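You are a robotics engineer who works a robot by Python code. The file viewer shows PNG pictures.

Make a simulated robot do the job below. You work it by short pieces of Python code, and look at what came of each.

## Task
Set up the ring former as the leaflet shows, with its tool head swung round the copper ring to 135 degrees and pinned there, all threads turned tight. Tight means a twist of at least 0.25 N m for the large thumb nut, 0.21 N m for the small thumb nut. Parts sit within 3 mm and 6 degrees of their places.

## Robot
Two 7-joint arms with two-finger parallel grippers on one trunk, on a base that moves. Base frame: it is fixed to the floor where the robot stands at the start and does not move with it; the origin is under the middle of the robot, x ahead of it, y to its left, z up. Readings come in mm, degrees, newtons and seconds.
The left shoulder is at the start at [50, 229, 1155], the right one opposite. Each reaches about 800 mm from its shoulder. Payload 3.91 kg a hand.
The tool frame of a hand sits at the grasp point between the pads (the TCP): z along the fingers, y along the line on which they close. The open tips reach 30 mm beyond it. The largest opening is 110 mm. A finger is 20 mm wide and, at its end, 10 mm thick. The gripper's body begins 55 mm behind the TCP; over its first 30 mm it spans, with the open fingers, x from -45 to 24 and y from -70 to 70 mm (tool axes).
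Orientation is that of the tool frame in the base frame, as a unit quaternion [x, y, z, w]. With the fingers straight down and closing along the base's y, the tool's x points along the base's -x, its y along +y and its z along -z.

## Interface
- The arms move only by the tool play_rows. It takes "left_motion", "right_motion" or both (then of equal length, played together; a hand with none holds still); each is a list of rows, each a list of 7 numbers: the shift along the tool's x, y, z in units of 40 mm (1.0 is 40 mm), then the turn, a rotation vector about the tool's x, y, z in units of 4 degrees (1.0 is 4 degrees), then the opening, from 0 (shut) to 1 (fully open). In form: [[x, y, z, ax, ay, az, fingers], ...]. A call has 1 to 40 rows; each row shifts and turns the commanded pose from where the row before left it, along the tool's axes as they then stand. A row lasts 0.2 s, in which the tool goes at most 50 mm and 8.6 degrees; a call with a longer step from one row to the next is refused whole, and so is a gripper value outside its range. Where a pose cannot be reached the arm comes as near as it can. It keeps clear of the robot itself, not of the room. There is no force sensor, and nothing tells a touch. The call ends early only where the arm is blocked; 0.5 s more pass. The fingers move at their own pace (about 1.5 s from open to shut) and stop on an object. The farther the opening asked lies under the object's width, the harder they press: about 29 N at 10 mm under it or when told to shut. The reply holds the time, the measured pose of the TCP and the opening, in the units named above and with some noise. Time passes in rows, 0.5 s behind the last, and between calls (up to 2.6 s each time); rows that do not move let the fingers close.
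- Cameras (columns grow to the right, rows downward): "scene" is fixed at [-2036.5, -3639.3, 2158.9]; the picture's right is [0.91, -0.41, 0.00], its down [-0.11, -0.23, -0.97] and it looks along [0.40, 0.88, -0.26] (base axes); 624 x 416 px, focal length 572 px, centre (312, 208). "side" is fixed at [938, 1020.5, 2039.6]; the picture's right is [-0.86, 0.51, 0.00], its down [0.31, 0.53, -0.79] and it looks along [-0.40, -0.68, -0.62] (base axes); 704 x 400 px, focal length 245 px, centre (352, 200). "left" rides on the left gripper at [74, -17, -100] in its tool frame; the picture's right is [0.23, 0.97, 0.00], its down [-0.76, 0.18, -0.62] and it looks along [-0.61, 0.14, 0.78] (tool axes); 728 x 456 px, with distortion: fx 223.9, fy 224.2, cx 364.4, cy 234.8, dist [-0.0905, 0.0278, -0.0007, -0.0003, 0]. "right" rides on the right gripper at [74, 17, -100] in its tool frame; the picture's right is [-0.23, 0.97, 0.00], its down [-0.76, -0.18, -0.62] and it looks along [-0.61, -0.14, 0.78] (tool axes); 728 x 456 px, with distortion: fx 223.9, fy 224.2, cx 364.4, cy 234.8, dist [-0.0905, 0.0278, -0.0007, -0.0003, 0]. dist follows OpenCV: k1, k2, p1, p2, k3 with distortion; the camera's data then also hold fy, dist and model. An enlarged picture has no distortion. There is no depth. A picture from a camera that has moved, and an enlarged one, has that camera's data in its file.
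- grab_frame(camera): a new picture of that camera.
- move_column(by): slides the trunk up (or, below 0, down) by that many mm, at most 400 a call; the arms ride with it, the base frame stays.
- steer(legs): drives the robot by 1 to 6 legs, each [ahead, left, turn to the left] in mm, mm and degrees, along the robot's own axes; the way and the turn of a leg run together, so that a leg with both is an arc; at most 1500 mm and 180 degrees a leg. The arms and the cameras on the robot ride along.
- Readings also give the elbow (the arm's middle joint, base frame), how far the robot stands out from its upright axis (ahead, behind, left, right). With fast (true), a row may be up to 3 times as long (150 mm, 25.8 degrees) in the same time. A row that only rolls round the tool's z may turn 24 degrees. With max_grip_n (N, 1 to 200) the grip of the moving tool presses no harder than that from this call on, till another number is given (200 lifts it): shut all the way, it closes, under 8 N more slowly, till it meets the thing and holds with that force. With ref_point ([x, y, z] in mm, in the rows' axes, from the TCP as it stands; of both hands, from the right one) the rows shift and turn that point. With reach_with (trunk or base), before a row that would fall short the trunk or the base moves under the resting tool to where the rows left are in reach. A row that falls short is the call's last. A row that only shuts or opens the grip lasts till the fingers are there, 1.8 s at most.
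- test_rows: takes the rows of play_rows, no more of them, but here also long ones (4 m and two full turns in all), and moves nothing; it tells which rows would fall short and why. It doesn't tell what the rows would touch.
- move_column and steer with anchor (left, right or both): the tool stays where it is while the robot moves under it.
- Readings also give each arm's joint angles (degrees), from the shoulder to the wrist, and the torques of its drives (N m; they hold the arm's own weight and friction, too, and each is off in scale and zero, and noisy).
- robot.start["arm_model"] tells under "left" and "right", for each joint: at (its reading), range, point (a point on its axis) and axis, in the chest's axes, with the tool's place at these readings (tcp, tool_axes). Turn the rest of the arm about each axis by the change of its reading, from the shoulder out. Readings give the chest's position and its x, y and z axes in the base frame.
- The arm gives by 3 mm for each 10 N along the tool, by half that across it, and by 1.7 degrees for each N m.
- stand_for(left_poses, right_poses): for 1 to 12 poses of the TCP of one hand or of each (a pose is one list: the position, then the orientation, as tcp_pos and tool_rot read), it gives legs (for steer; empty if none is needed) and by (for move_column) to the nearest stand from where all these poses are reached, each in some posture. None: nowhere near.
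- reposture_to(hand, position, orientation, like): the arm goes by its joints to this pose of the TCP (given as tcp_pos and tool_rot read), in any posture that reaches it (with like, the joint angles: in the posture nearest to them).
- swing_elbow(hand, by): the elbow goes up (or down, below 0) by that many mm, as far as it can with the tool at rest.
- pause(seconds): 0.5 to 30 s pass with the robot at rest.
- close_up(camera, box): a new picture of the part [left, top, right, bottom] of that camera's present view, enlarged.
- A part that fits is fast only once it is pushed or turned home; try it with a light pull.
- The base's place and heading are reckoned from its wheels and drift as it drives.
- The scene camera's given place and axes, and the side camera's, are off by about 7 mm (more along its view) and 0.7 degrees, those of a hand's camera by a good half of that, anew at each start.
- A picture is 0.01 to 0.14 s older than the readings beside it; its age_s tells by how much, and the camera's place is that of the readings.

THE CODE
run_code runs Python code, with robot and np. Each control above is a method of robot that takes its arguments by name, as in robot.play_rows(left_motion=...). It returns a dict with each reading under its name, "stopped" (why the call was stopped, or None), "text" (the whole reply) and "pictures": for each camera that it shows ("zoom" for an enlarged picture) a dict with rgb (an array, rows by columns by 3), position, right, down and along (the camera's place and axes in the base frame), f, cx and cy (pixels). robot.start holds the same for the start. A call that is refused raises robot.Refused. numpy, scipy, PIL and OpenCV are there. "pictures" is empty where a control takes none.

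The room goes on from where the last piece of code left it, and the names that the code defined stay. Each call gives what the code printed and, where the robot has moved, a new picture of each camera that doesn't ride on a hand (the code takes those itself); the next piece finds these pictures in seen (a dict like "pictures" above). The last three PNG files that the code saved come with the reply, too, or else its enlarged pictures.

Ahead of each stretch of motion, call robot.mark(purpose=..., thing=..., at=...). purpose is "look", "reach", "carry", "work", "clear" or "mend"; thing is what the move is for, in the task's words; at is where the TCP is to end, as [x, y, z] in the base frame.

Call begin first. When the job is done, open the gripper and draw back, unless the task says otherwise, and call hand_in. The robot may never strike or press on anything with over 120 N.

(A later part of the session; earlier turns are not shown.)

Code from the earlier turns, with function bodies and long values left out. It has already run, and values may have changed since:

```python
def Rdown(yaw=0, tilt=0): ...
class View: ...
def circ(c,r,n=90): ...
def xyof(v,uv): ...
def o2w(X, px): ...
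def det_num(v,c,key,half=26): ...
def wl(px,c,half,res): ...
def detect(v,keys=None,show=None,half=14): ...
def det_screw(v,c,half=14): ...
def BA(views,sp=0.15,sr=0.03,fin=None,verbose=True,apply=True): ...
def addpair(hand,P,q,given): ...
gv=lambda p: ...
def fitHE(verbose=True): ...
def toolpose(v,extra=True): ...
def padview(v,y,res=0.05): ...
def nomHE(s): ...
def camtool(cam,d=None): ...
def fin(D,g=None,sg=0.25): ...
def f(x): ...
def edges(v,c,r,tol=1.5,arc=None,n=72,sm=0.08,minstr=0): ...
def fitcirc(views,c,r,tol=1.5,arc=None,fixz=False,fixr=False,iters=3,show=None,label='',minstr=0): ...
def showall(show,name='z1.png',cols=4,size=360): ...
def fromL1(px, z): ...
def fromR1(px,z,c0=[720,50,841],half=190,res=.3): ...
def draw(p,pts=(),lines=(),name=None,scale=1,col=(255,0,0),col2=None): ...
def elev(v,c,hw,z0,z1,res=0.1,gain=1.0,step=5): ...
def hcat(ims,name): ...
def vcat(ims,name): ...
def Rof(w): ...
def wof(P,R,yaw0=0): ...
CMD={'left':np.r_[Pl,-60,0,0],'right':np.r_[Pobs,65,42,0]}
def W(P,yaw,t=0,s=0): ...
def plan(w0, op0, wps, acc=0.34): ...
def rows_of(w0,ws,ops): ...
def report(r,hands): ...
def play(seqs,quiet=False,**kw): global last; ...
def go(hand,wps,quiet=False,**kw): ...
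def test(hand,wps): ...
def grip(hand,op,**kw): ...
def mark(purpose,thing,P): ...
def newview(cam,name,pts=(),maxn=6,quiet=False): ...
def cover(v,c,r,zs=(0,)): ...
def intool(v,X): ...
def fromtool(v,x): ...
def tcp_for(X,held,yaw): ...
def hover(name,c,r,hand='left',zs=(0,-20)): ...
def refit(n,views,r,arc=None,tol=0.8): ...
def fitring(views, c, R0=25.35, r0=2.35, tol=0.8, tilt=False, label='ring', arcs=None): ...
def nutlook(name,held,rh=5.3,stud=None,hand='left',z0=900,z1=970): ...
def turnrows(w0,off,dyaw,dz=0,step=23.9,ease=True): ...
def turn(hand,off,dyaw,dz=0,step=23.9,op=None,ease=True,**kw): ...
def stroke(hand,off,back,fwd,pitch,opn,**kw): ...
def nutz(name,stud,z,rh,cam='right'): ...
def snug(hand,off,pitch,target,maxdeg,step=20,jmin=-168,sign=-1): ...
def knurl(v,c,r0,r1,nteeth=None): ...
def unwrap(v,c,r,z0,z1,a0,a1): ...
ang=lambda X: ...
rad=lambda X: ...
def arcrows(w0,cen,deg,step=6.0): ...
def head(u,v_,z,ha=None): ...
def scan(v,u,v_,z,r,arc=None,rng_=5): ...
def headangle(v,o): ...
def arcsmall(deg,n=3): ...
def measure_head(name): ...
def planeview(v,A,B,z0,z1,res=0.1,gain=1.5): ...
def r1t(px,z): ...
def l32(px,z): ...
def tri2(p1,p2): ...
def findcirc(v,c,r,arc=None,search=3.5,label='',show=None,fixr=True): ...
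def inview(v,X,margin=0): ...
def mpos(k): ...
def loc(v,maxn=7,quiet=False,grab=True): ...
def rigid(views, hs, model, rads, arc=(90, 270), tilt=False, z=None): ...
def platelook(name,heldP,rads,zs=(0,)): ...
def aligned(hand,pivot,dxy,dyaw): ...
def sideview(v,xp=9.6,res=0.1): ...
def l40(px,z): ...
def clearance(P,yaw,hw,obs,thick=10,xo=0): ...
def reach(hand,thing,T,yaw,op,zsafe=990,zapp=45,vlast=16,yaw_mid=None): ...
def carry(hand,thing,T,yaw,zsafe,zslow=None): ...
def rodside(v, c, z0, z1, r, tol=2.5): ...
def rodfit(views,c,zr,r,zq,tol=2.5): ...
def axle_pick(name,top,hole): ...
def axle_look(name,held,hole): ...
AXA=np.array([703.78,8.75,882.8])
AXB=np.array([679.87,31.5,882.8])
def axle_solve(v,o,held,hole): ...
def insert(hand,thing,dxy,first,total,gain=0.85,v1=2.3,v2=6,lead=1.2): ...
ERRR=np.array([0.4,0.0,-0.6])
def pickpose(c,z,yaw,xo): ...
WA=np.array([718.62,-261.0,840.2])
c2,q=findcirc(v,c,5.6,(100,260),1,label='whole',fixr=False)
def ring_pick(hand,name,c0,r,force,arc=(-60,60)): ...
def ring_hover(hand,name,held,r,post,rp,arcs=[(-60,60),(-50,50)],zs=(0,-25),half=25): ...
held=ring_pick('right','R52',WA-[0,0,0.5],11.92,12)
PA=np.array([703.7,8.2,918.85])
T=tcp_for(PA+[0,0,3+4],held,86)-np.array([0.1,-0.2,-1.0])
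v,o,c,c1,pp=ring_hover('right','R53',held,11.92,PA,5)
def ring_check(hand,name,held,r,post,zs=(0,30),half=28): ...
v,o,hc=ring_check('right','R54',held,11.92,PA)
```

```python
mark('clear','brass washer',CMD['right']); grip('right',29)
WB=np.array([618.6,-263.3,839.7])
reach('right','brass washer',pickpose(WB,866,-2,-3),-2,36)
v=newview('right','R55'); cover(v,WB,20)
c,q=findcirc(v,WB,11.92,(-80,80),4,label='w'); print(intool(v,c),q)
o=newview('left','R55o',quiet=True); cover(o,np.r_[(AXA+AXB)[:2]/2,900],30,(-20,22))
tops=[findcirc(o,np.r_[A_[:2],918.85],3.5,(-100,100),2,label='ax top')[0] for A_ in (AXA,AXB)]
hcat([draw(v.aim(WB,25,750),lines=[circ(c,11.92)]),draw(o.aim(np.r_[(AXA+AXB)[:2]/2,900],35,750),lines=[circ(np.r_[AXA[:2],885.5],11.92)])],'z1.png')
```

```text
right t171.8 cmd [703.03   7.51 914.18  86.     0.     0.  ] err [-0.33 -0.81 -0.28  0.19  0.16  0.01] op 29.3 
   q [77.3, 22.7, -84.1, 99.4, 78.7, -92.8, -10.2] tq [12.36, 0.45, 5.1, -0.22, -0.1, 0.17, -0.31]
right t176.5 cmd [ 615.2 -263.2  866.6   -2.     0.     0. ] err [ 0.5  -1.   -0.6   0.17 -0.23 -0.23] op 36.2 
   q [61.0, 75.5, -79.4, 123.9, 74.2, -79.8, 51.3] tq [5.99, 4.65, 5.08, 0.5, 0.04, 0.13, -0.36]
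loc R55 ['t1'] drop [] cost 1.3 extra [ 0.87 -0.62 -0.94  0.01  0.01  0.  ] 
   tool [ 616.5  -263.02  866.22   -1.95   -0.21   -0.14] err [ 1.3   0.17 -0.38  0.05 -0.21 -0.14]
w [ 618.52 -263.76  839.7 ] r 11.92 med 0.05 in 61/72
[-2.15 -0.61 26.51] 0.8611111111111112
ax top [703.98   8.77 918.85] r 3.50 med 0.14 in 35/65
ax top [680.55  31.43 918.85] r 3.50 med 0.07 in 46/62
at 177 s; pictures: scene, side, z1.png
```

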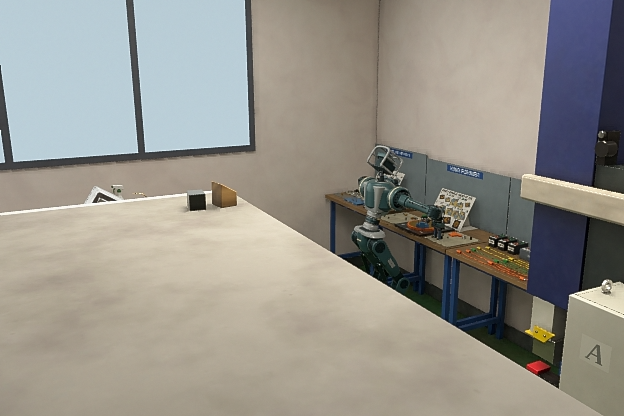

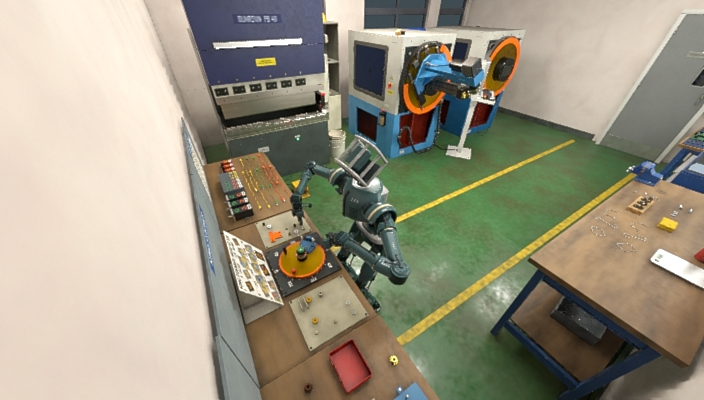

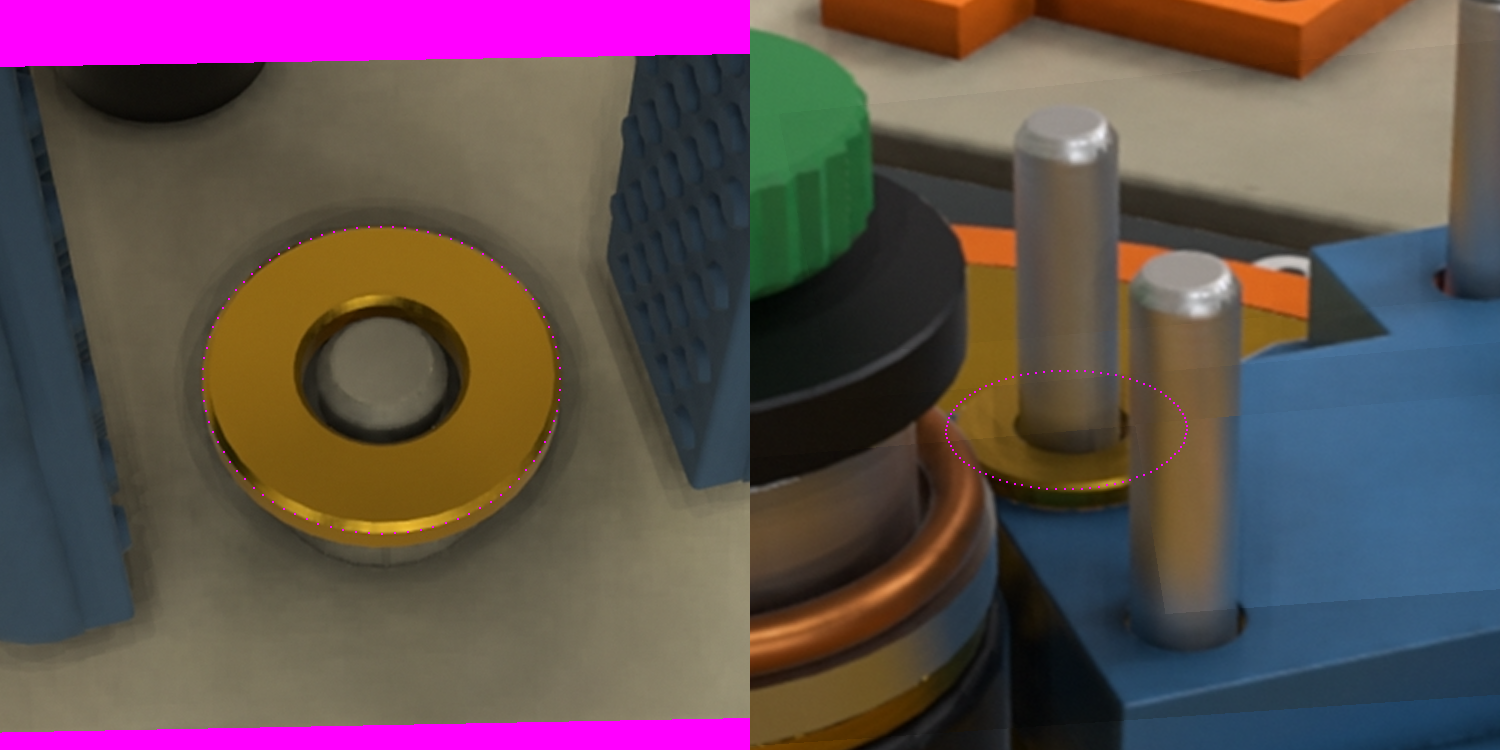

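```python
held=ring_pick('right','R56',WB,11.92,12)
PB=np.array([680.5,31.45,918.85])
T=tcp_for(PB+[0,0,3+4],held,-2)-np.array([0.3,-0.4,-0.7])
carry('right','brass washer',T,-2,985)
v,o,c,c1,pp=ring_hover('right','R57',held,11.92,PB,5,arcs=[(-60,60),(-90,-40)])
```

```text
right t177.7 cmd [ 615.2 -263.2  866.6   -2.     0.     0. ] err [ 0.4  -1.   -0.6   0.17 -0.23 -0.23] op 23.0 
   q [61.0, 75.5, -79.4, 124.0, 74.2, -79.8, 51.3] tq [6.54, 4.5, 4.67, 0.61, -0.09, 0.06, -0.31]
held [ 618.56 -263.29  839.7 ] r 11.92 med 0.03 in 61/72
held [-2.31 -0.16 26.49] 0.875
right t181.1 cmd [677.9   32.09 953.04  -2.     0.     0.  ] err [ 1.5   0.81 -0.94  0.17 -0.    0.11] op 23.0 
   q [80.1, 19.0, -81.7, 102.1, 81.9, -96.8, 84.0] tq [11.91, 0.05, 5.45, 0.45, -0.08, 0.08, -0.25]
loc R57 ['stA', 'n135', 'n270', 't1', 'o3', 'o4'] drop [] cost 6.4 extra [-0.39  0.38 -1.73  0.06  0.01 -0.06] 
   tool [679.99  33.4  952.9   -1.94  -0.04   0.15] err [ 2.09  1.31 -0.14  0.06 -0.04  0.15]
loc R57o ['nuthole', 'stB', 'n180', 'n135', 't1'] drop [] cost 4.4 extra [ 1.34 -0.18 -0.71  0.03 -0.04  0.05] 
   tool [ 599.36  165.91 1042.15  -80.05   45.89   -0.16] err [ 1.53 -0.73 -1.4  -0.05 -0.11 -0.16]
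own [682.22  33.29 926.41] r 11.92 med 0.05 in 61/72
both [682.38  33.29 926.2 ] r 11.92 med 0.05 in 125/143
pred [682.27  33.23 926.41] post side offset 0.24 (score 1.23) post [680.28  31.35]
at 181 s; pictures: scene, side, z1.png
```

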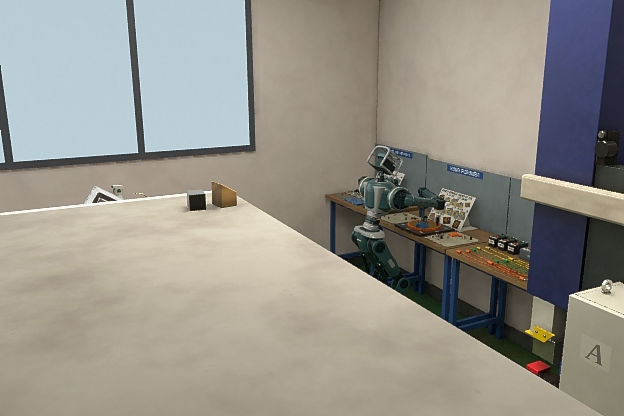

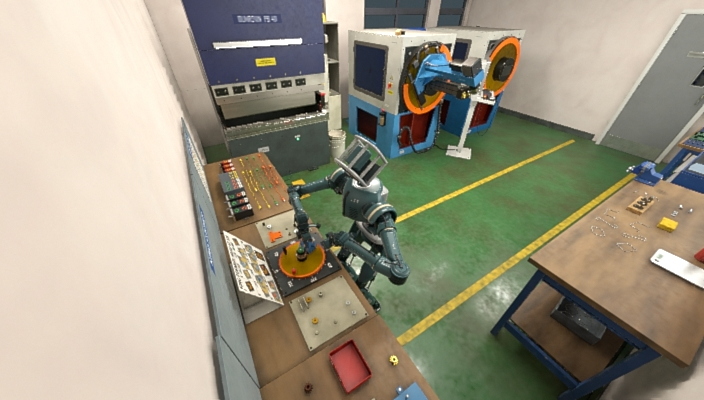

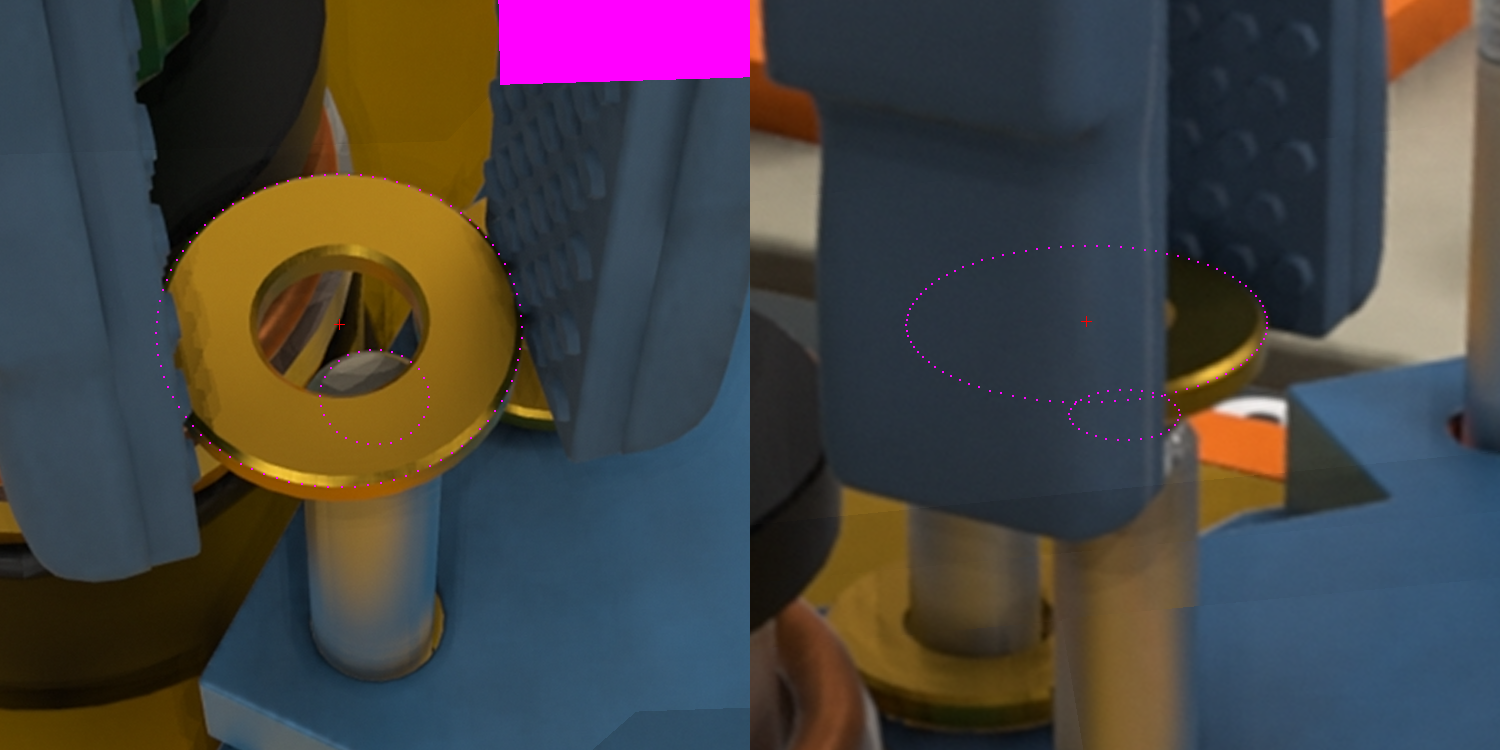

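```python
tgtB=np.array([680.3,31.55])
w=CMD['right'].copy(); w[:2]+=(tgtB-c[:2])*0.8; w[2]-=2.6
go('right',[(w,None,2)])
v=newview('right','R58'); hc=fromtool(v,held); print(hc,hc[:2]-tgtB)
e=tgtB-hc[:2]
if np.linalg.norm(e)<1.4:
    insert('right','brass washer',e,7,v.w[2]-913.5,gain=0.7,v2=8,v1=2.4,lead=0.5)
    v,o,hc=ring_check('right','R59',held,11.92,PB)
```

```text
right t181.7 cmd [676.24  30.71 950.44  -2.     0.     0.  ] err [ 0.46  0.19  0.06  0.05 -0.    0.11] op 23.0 
   q [79.8, 19.5, -81.8, 102.8, 81.6, -96.6, 84.3] tq [12.14, 0.14, 5.61, -0.37, -0.05, 0.05, -0.31]
loc R58 ['stB', 'stA', 'n135', 'n270', 't1', 'o3'] drop [] cost 7.0 extra [-0.45 -0.85 -0.87  0.04  0.04 -0.13] 
   tool [677.96  30.92 950.67  -2.02   0.04   0.13] err [ 1.72  0.22  0.23 -0.02  0.04  0.13]
[680.28  30.74 924.18] [-0.02 -0.81]
right t183.6 cmd [676.25  31.27 913.27  -2.     0.     0.  ] err [-0.25 -0.27  0.83  0.05 -0.    0.11] op 23.0 
   q [76.5, 19.5, -85.2, 102.0, 77.6, -92.7, 83.7] tq [11.73, -0.63, 5.18, -0.08, -0.22, 0.15, -0.23]
loc R59 ['stB', 'stA', 'n135', 'n270', 't1', 'o3'] drop [] cost 4.5 extra [ 0.02 -0.64  0.2   0.08 -0.   -0.  ] 
   tool [677.02  31.69 913.91  -1.96  -0.01   0.11] err [ 0.76  0.42  0.64  0.04 -0.01  0.11]
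pred [679.31  31.5  887.42]
at 184 s; pictures: scene, side, z1.png
```

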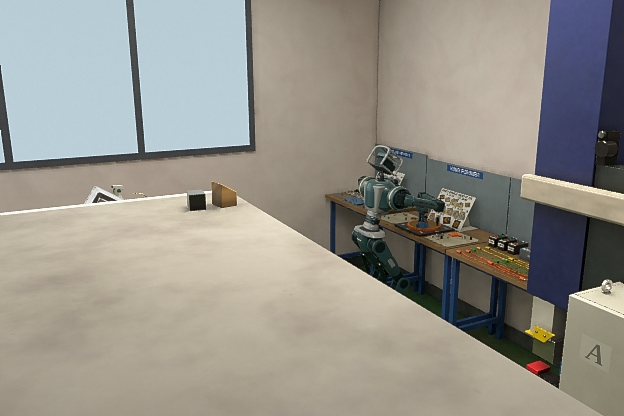

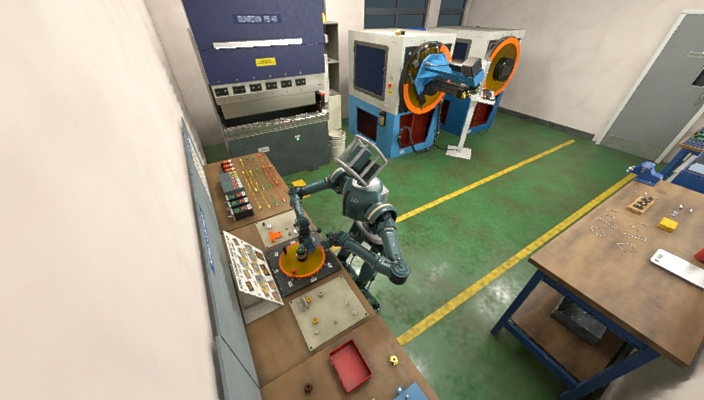

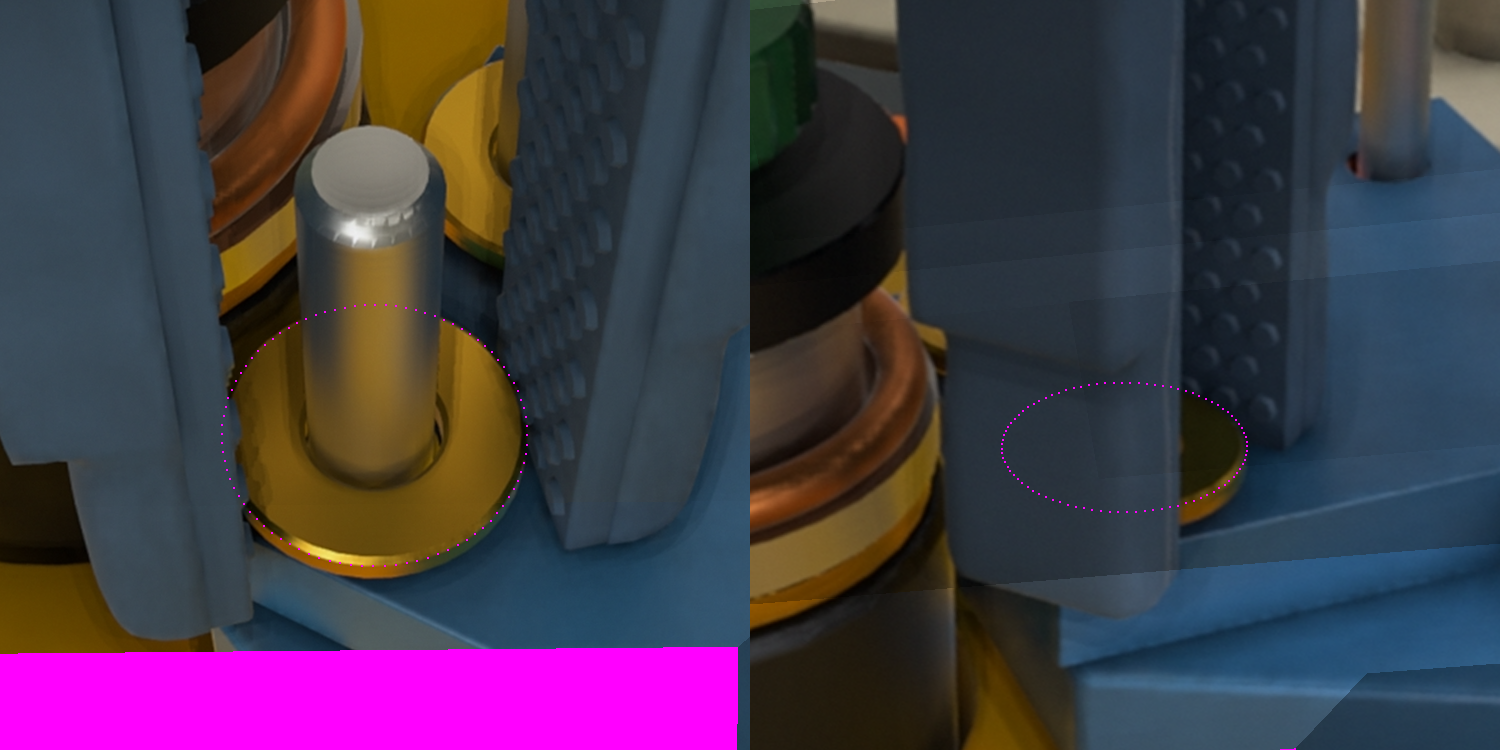

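```python
mark('clear','brass washer',CMD['right']); grip('right',29)
ERRR=np.array([0.7,0.0,-0.3])
RA=np.array([819.05,-331.34,845.])
reach('right','roller',pickpose(RA,861,86,-2.5),86,42)
v=newview('right','R60'); cover(v,RA,24)
c,q=findcirc(v,RA,5.83,(100,260),4,label='hole'); print(intool(v,c),q)
c2,q=findcirc(v,c,14.3,(-70,70),1,label='rim',fixr=False)
o=newview('left','R60o',quiet=True); cover(o,np.r_[(AXA+AXB)[:2]/2,900],30,(-20,22))
tops=[findcirc(o,np.r_[A_[:2],918.85],3.5,(-100,100),2,label='ax top')[0] for A_ in (AXA,AXB)]
hcat([draw(v.aim(RA,28,750),lines=[circ(c,5.83)]),draw(o.aim(np.r_[(AXA+AXB)[:2]/2,900],35,750),lines=[circ(np.r_[A_[:2],885.5],11.92) for A_ in (AXA,AXB)]+[circ(t,3.5,30) for t in tops])],'z1.png')
```

```text
right t184.4 cmd [676.25  31.27 913.27  -2.     0.     0.  ] err [-0.35 -0.17  0.83  0.05  0.    0.  ] op 29.0 
   q [76.5, 19.5, -85.2, 102.0, 77.6, -92.8, 83.8] tq [12.31, 0.12, 5.77, 0.48, -0.01, 0.1, -0.25]
right t189.1 cmd [ 818.18 -333.83  861.3    86.      0.      0.  ] err [-0.98 -1.27  0.   -0.13 -0.08 -0.08] op 41.8 
   q [72.1, 50.1, -79.8, 67.8, 80.8, -82.3, -68.4] tq [13.33, 3.17, 4.46, 0.34, -0.1, 0.05, -0.28]
loc R60 ['o2'] drop [] cost 0.4 extra [-0.64 -0.39  0.09  0.   -0.01  0.  ] 
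   tool [ 818.   -333.3   861.34   85.79    0.1    -0.11] err [-0.17  0.54  0.04 -0.21  0.1  -0.11]
hole [ 818.69 -331.33  845.  ] r 5.83 med 0.07 in 54/61
[-1.98 -0.51 16.34] 0.7361111111111112
rim [ 818.45 -332.33  845.  ] r 14.99 med 0.03 in 64/67
ax top [703.87   8.17 918.85] r 3.50 med 0.12 in 50/71
ax top [680.17  31.17 918.85] r 3.50 med 0.10 in 41/65
at 189 s; pictures: scene, side, z1.png
```

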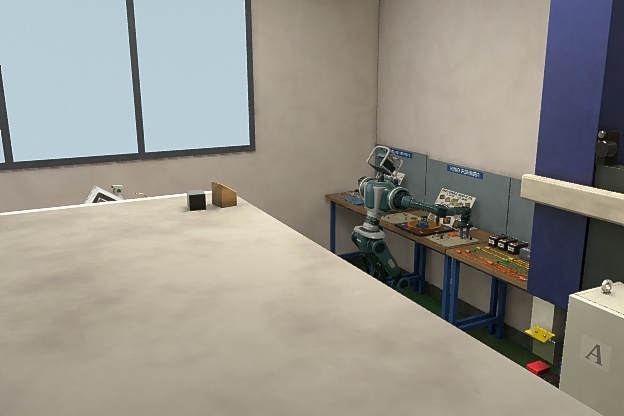

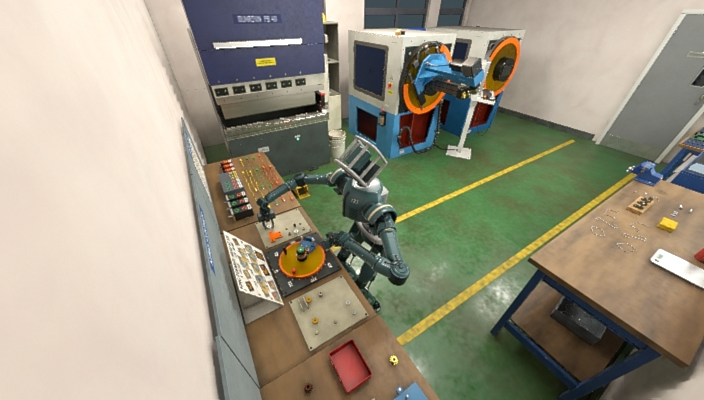

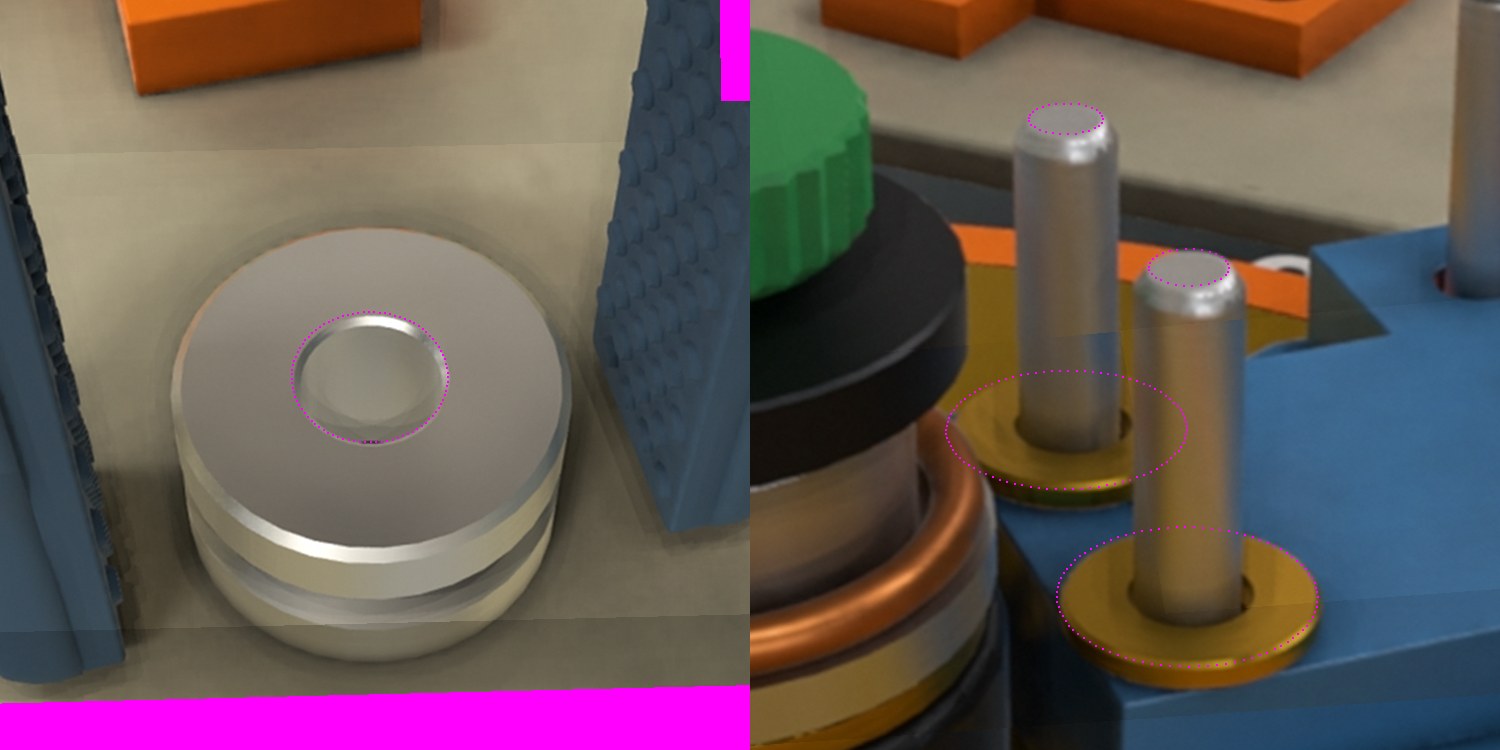

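```python
def roller_fit(v,c0,search=4):
    c,q=findcirc(v,c0-[0,0,0.9],14.99,(-60,60),search,label='far rim')
    c1,r1=fitcirc([v],c+[0,0,0.9],14.1,0.45,(125,235),fixz=True,fixr=True,label='near face')
    c2,r2=fitcirc([v],c+[0,0,0.9],5.8,0.4,(100,260),fixz=True,label='hole'); return np.r_[(c[:2]+c1[:2])/2,c0[2]]
def roller_carry(name,c0,post,yaw,err):
    grip('right',0,max_grip_n=22)
    v=newview('right',name+'a',quiet=True); cover(v,c0,19); held=intool(v,roller_fit(v,c0)); print('held',held)
    T=tcp_for(post+[0,0,18+3.5],held,yaw)-err
    carry('right','roller',T,yaw,992)
    v,o=hover(name,post+[0,0,20],20,hand='right',zs=(0,-40)); hc=fromtool(v,held); c=roller_fit(v,hc,1.5); print('pred',hc,'seen',c)
    rt,d0,sl,sc=rodside(o,post,post[2]-22,post[2]-5,5,2.0); side=d0+sl*22; print('post side %.2f score %.2f'%(side,sc),post[:2]+rt*side)
    m=post+[0,0,8]
    hcat([draw(q.aim(m,28,750),lines=[circ(c,14.1),circ(c-[0,0,17.2],15),circ(post,3.7,30)],pts=[c]) for q in (v,o)],'z1.png')
    return held,v,o,c
PA=np.array([703.85,8.4,918.85])
held,v,o,c=roller_carry('R61',RA,PA,86,np.array([0.3,-0.2,-0.7]))
```

```text
right t189.9 cmd [ 818.18 -333.83  861.3    86.      0.      0.  ] err [-0.88 -1.27  0.   -0.13 -0.08 -0.08] op 29.5 
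   q [72.1, 50.1, -79.7, 67.8, 80.8, -82.3, -68.4] tq [12.87, 2.47, 4.97, -0.17, -0.06, 0.07, -0.3]
far rim [ 818.33 -331.66  844.1 ] r 14.99 med 0.05 in 65/71
near face [ 818.34 -331.72  845.  ] r 14.10 med 0.02 in 66/67
hole [ 818.31 -331.47  845.  ] r 5.72 med 0.05 in 58/70
held [-1.66 -0.14 16.28]
right t193.8 cmd [703.29   6.95 957.33  86.     0.     0.  ] err [ 0.11  1.45 -0.13 -0.13 -0.08 -0.08] op 29.5 
   q [82.0, 22.5, -81.8, 100.0, 83.5, -96.2, -9.1] tq [12.67, 0.79, 5.52, -0.21, -0.15, 0.09, -0.29]
loc R61 ['stA', 'stB', 'nuthole', 'n180', 'n45'] drop ['n90'] cost 5.0 extra [-0.23  0.17 -0.32  0.05  0.04 -0.08] 
   tool [703.81   7.62 957.21  85.85   0.09  -0.12] err [ 0.52  0.66 -0.12 -0.15  0.09 -0.12]
loc R61o ['nuthole', 'stB', 'n180', 'n135', 't1'] drop [] cost 4.2 extra [ 1.34 -0.19 -0.59  0.04 -0.04  0.05] 
   tool [ 599.53  165.91 1042.23  -80.03   45.89   -0.15] err [ 1.7  -0.73 -1.32 -0.03 -0.11 -0.15]
far rim [703.99   9.39 940.03] r 14.99 med 0.05 in 63/72
near face [704.12   9.29 940.93] r 14.10 med 0.02 in 69/69
hole [704.01   8.93 940.93] r 5.20 med 0.03 in 72/72
pred [704.11   9.29 940.93] seen [704.06   9.34 940.93]
post side 0.01 score 1.93 [703.84   8.4 ]
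at 194 s; pictures: scene, side, z1.png
```

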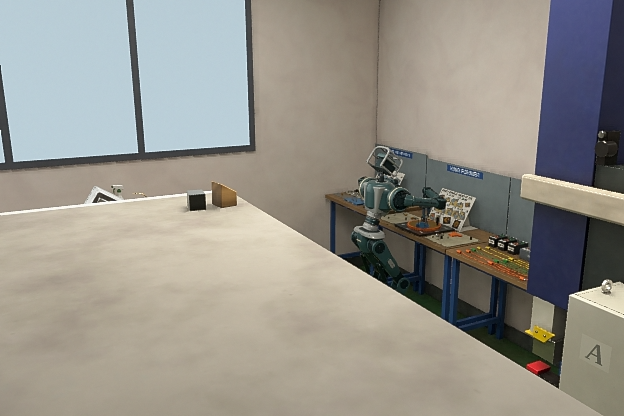

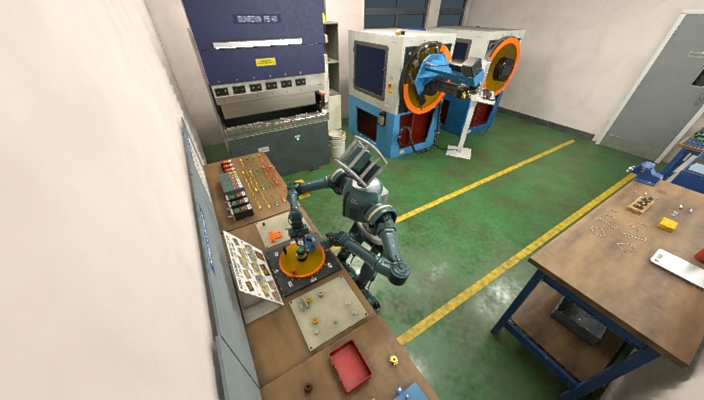

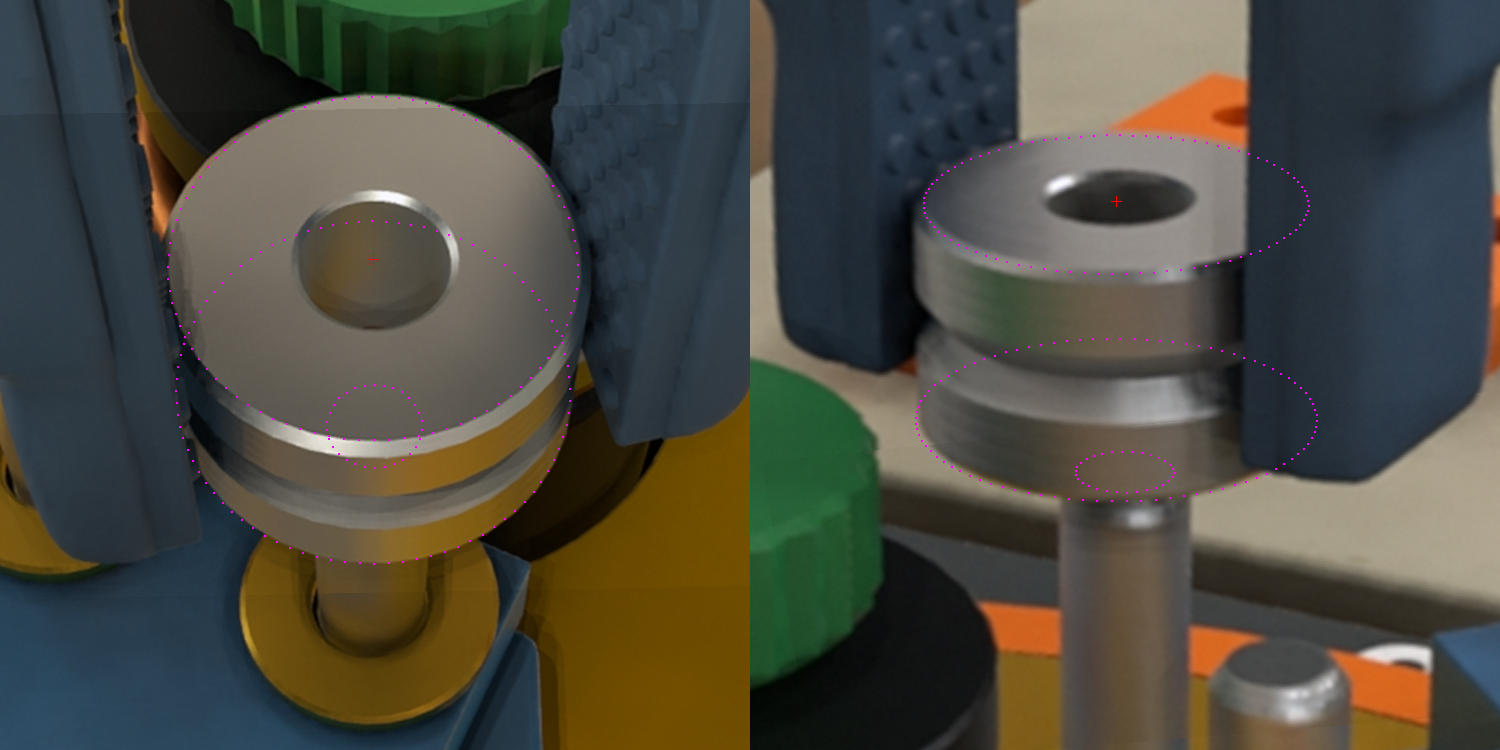

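```python
insert('right','roller',np.array([703.8,8.55])-c[:2],10,37.2,v2=7,v1=2.6)
v,o,hc=ring_check('right','R62',held,14.1,PA,zs=(-18,16))
```

```text
right t196.0 cmd [703.07   6.28 920.13  86.     0.     0.  ] err [ 0.13 -0.48  0.77 -0.13  0.01 -0.16] op 29.5 
   q [78.4, 23.0, -84.1, 99.7, 79.6, -92.9, -9.8] tq [12.18, -0.63, 5.42, 0.0, -0.12, -0.29, -0.26]
loc R62 ['stA', 'stB', 'n180', 'n45', 'n0'] drop [] cost 6.1 extra [-0.9   0.07  0.21 -0.03 -0.08  0.05] 
   tool [703.71   5.74 920.96  85.84   0.2   -0.1 ] err [ 0.63 -0.54  0.83 -0.16  0.2  -0.1 ]
pred [704.     7.44 904.68]
at 196 s; pictures: scene, side, z1.png
```

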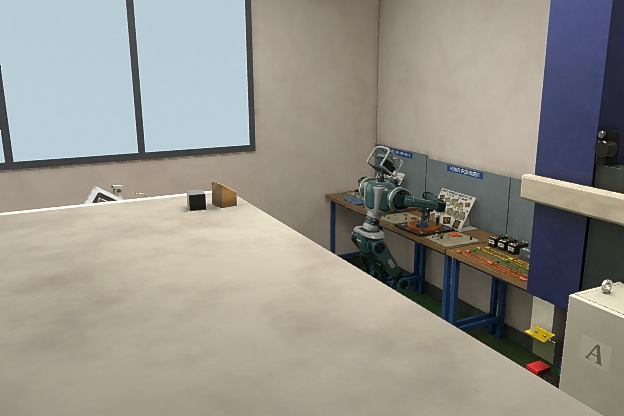

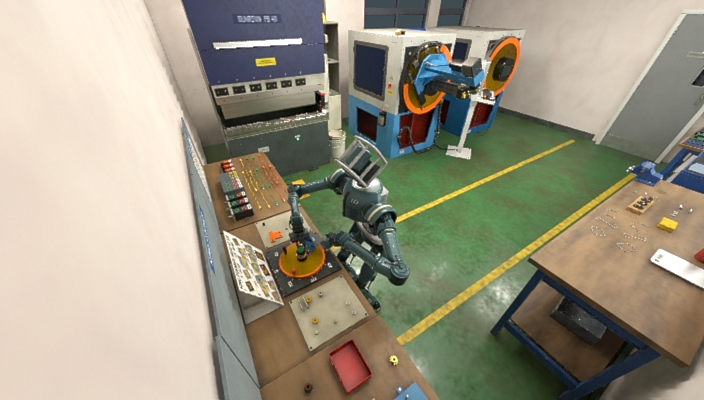

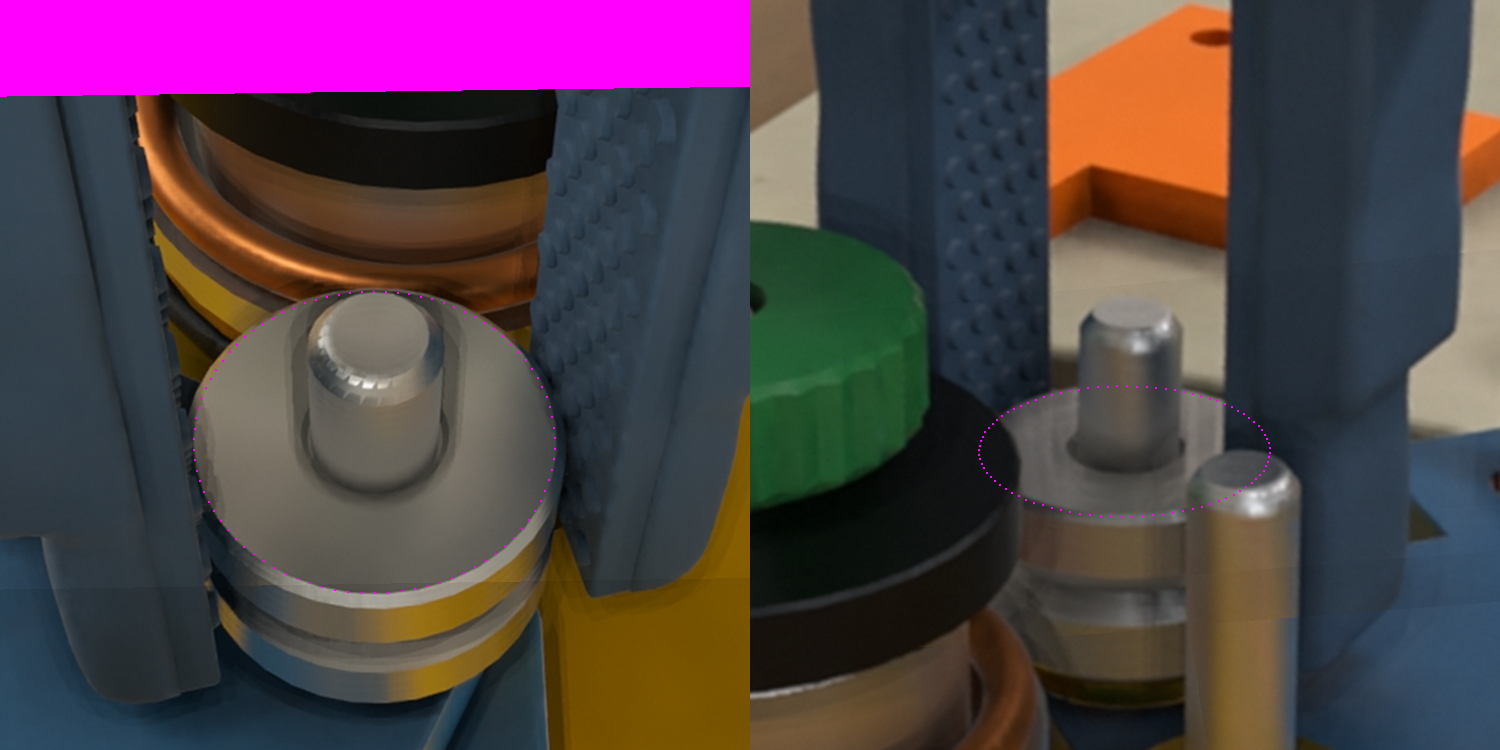

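```python
go('right',[(CMD['right']+[-0.15,0.9,-0.9,0,0,0],None,2)],quiet=True)
mark('clear','roller',CMD['right']); grip('right',35)
RBp=np.array([672.45,-192.9,845.])
reach('right','roller',pickpose(RBp,861,-6,-4.3),-6,42)
v=newview('right','R63'); cover(v,RBp,24)
c=roller_fit(v,RBp); print(intool(v,c))
o=newview('left','R63o',quiet=True); cover(o,np.r_[(AXA+AXB)[:2]/2,900],30,(-20,22))
tops=[findcirc(o,np.r_[A_[:2],918.85],3.5,(-100,100),2.5,label='ax top')[0] for A_ in (AXA,AXB)]
hcat([draw(v.aim(RBp,28,750),lines=[circ(c,14.1)]),draw(o.aim(np.r_[(AXA+AXB)[:2]/2,900],35,750),lines=[circ(np.r_[AXA[:2],903.8],14.1)]+[circ(t,3.5,30) for t in tops])],'z1.png')
```

```text
right t197.1 cmd [702.92   7.18 919.23  86.     0.     0.  ] err [ 0.58  1.12  1.67 -0.13 -0.08 -0.08] op 34.5 
   q [78.4, 22.7, -84.2, 99.5, 79.5, -93.0, -9.7] tq [12.81, -0.23, 5.6, -0.07, -0.12, 0.04, -0.36]
right t201.7 cmd [ 667.47 -192.45  861.3    -6.      0.      0.  ] err [-0.97  1.15  0.9   0.27 -0.22 -0.24] op 41.5 
   q [66.6, 58.3, -82.5, 115.2, 73.7, -84.2, 62.9] tq [9.34, 2.92, 5.29, 1.09, -0.05, 0.06, -0.29]
loc R63 ['t1', 't2'] drop [] cost 0.6 extra [-0.09 -0.64 -0.45  0.01 -0.02  0.02] 
   tool [ 667.14 -191.42  860.87   -5.7    -0.12   -0.26] err [-0.33  1.03 -0.43  0.3  -0.12 -0.26]
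far rim [ 671.81 -193.05  844.1 ] r 14.99 med 0.07 in 54/72
near face [ 671.92 -193.12  845.  ] r 14.10 med 0.02 in 53/53
hole [ 671.92 -193.13  845.  ] r 5.76 med 0.00 in 72/72
[-4.9  -1.12 15.87]
ax top [703.75   7.95 918.85] r 3.50 med 0.07 in 48/71
ax top [680.39  30.82 918.85] r 3.50 med 0.10 in 30/44
at 202 s; pictures: scene, side, z1.png
```

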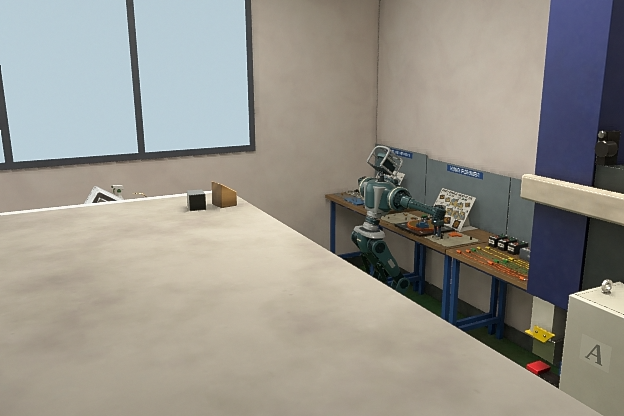

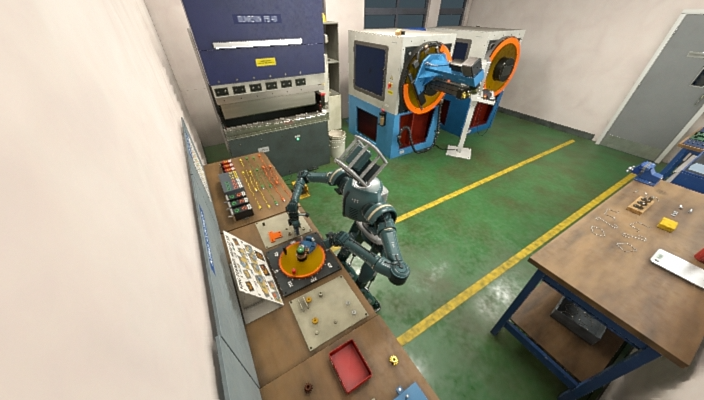

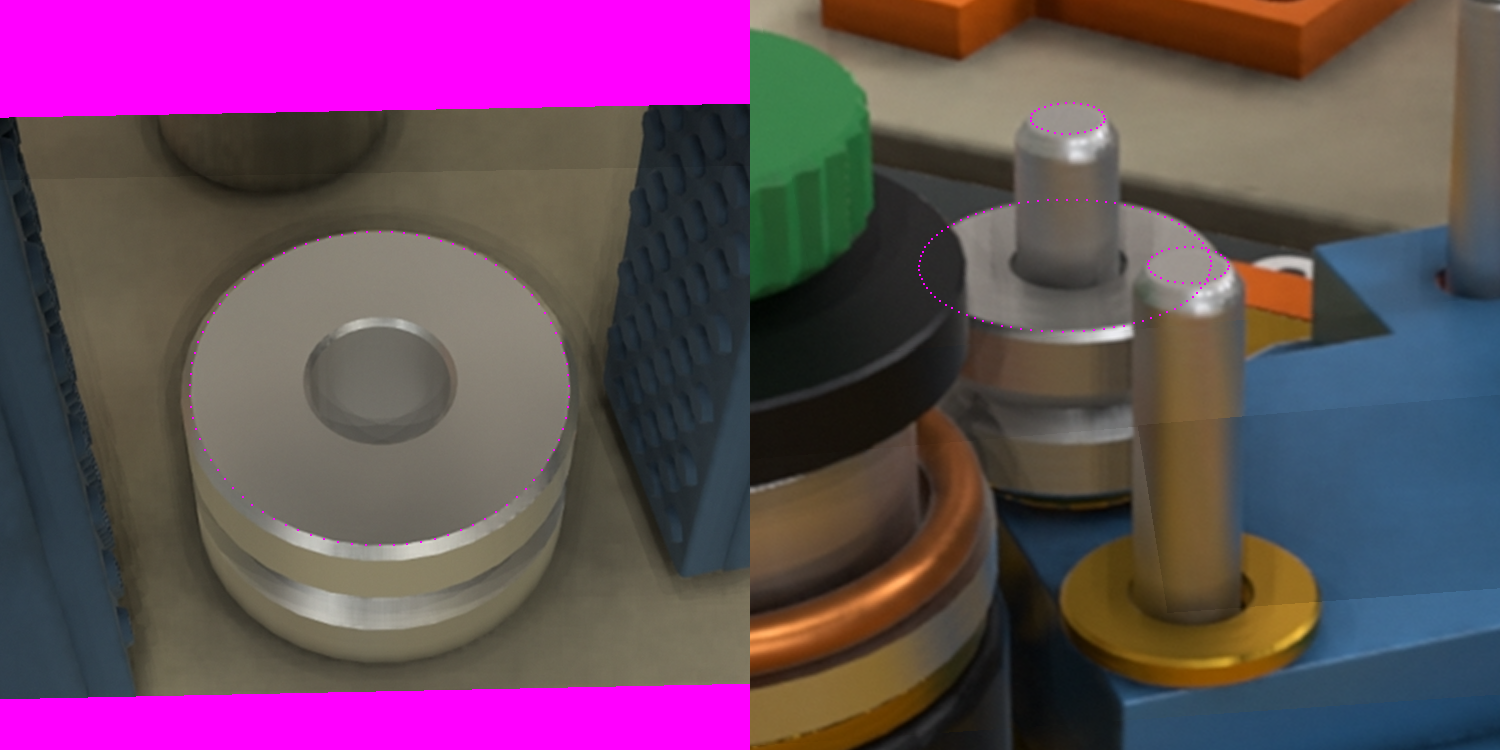

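```python
PB=np.array([680.2,31.4,918.85])
held,v,o,c=roller_carry('R64',RBp,PB,-6,np.array([1.0,0.5,0.0]))
```

```text
right t202.7 cmd [ 667.47 -192.45  861.3    -6.      0.      0.  ] err [-1.07  1.05  0.9   0.27 -0.22 -0.24] op 29.5 
   q [66.6, 58.3, -82.5, 115.3, 73.7, -84.1, 62.9] tq [9.01, 2.85, 5.38, 0.52, 0.0, 0.12, -0.38]
far rim [ 671.91 -192.17  844.1 ] r 14.99 med 0.05 in 69/72
near face [ 672.07 -192.15  845.  ] r 14.10 med 0.02 in 67/67
hole [ 672.06 -192.16  845.  ] r 5.76 med 0.00 in 72/72
held [-5.06 -0.06 15.9 ]
right t205.8 cmd [674.18  31.48 956.25  -6.     0.     0.  ] err [-0.58 -1.18 -0.15  0.04 -0.1  -0.23] op 29.4 
   q [81.1, 19.5, -81.5, 103.6, 83.2, -97.4, 89.0] tq [12.7, 0.48, 5.99, -0.16, -0.11, 0.14, -0.35]
loc R64 ['stB', 'stA', 'n135', 'n270', 't1', 'o3'] drop [] cost 3.3 extra [ 0.2  -0.01 -0.68  0.04  0.03  0.01] 
   tool [674.48  30.56 956.32  -5.85  -0.1   -0.09] err [ 0.31 -0.92  0.07  0.15 -0.1  -0.09]
loc R64o ['nuthole', 'stB', 'n180', 'n135', 't1'] drop [] cost 4.1 extra [ 1.28 -0.25 -0.69  0.03 -0.04  0.05] 
   tool [ 599.29  165.97 1042.    -80.03   45.9    -0.18] err [ 1.46 -0.67 -1.55 -0.03 -0.1  -0.18]
far rim [679.46  30.23 939.51] r 14.99 med 0.07 in 50/67
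near face [679.56  29.98 940.41] r 14.10 med 0.02 in 60/60
hole [679.61  29.95 940.41] r 5.78 med 0.00 in 71/72
pred [679.48  29.97 940.41] seen [679.51  30.1  940.41]
post side -0.12 score 1.25 [680.31  31.45]
at 206 s; pictures: scene, side, z1.png
```

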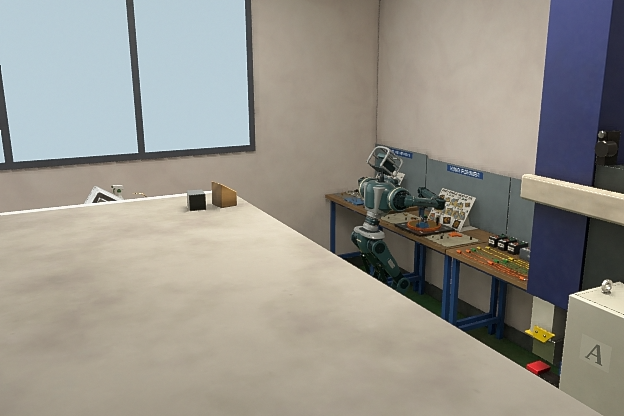

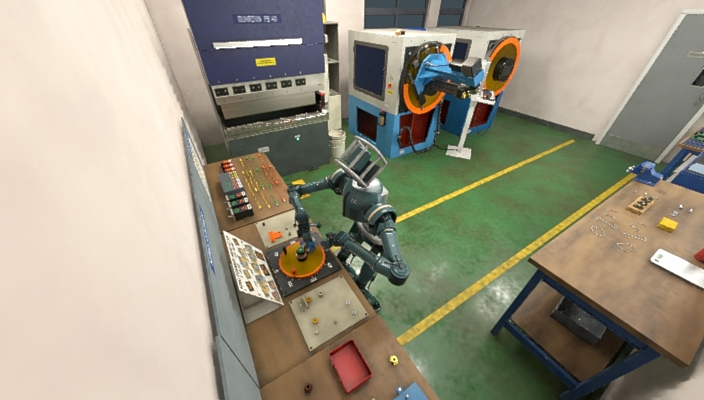

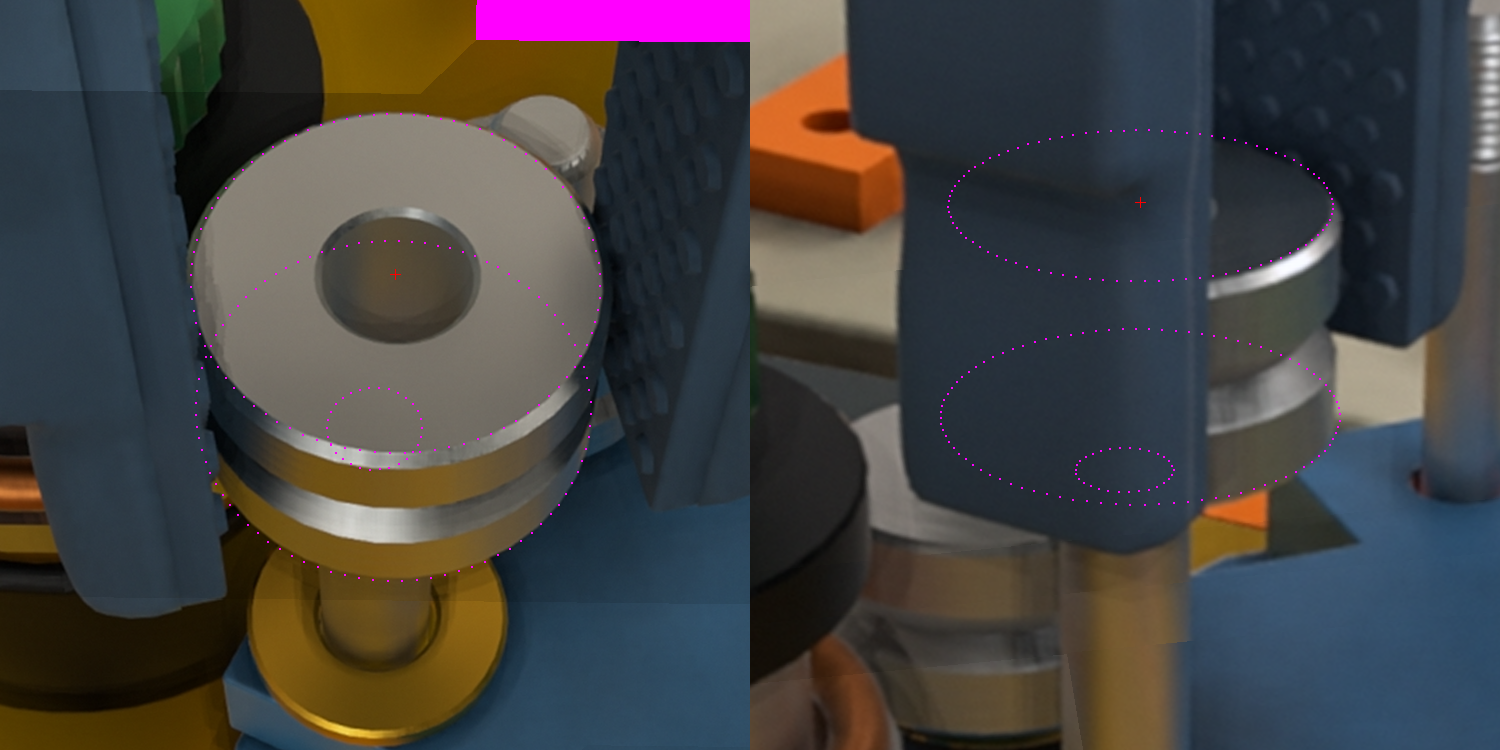

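```python
insert('right','roller',np.array([680.15,31.45])-c[:2],10,36.9,gain=0.8,v2=7,v1=2.6)
v,o,hc=ring_check('right','R65',held,14.1,PB,zs=(-18,16))
print(findcirc(v,np.r_[AXB[:2],918.85],3.5,(-100,100),2.5,label='ax top B'))
```

```text
right t207.9 cmd [674.69  32.56 919.35  -6.     0.     0.  ] err [ 0.21 -0.76  0.45  0.27 -0.11 -0.12] op 29.4 
   q [77.6, 19.4, -84.1, 102.6, 79.0, -94.3, 88.2] tq [12.1, -0.46, 5.47, 0.19, -0.17, 0.14, -0.4]
loc R65 ['stB', 'n135', 'n270', 't1', 'o3', 'o4'] drop [] cost 2.7 extra [-0.55 -1.13 -0.01  0.02  0.03 -0.03] 
   tool [675.23  32.25 920.01  -5.86  -0.09  -0.06] err [ 0.54 -0.31  0.65  0.14 -0.09 -0.06]
pred [680.23  31.67 904.1 ]
ax top B [680.81  31.4  918.85] r 3.50 med 0.07 in 51/72
(array([680.81,  31.4 , 918.85]), np.float64(0.6805555555555556))
at 208 s; pictures: scene, side, z1.png
```

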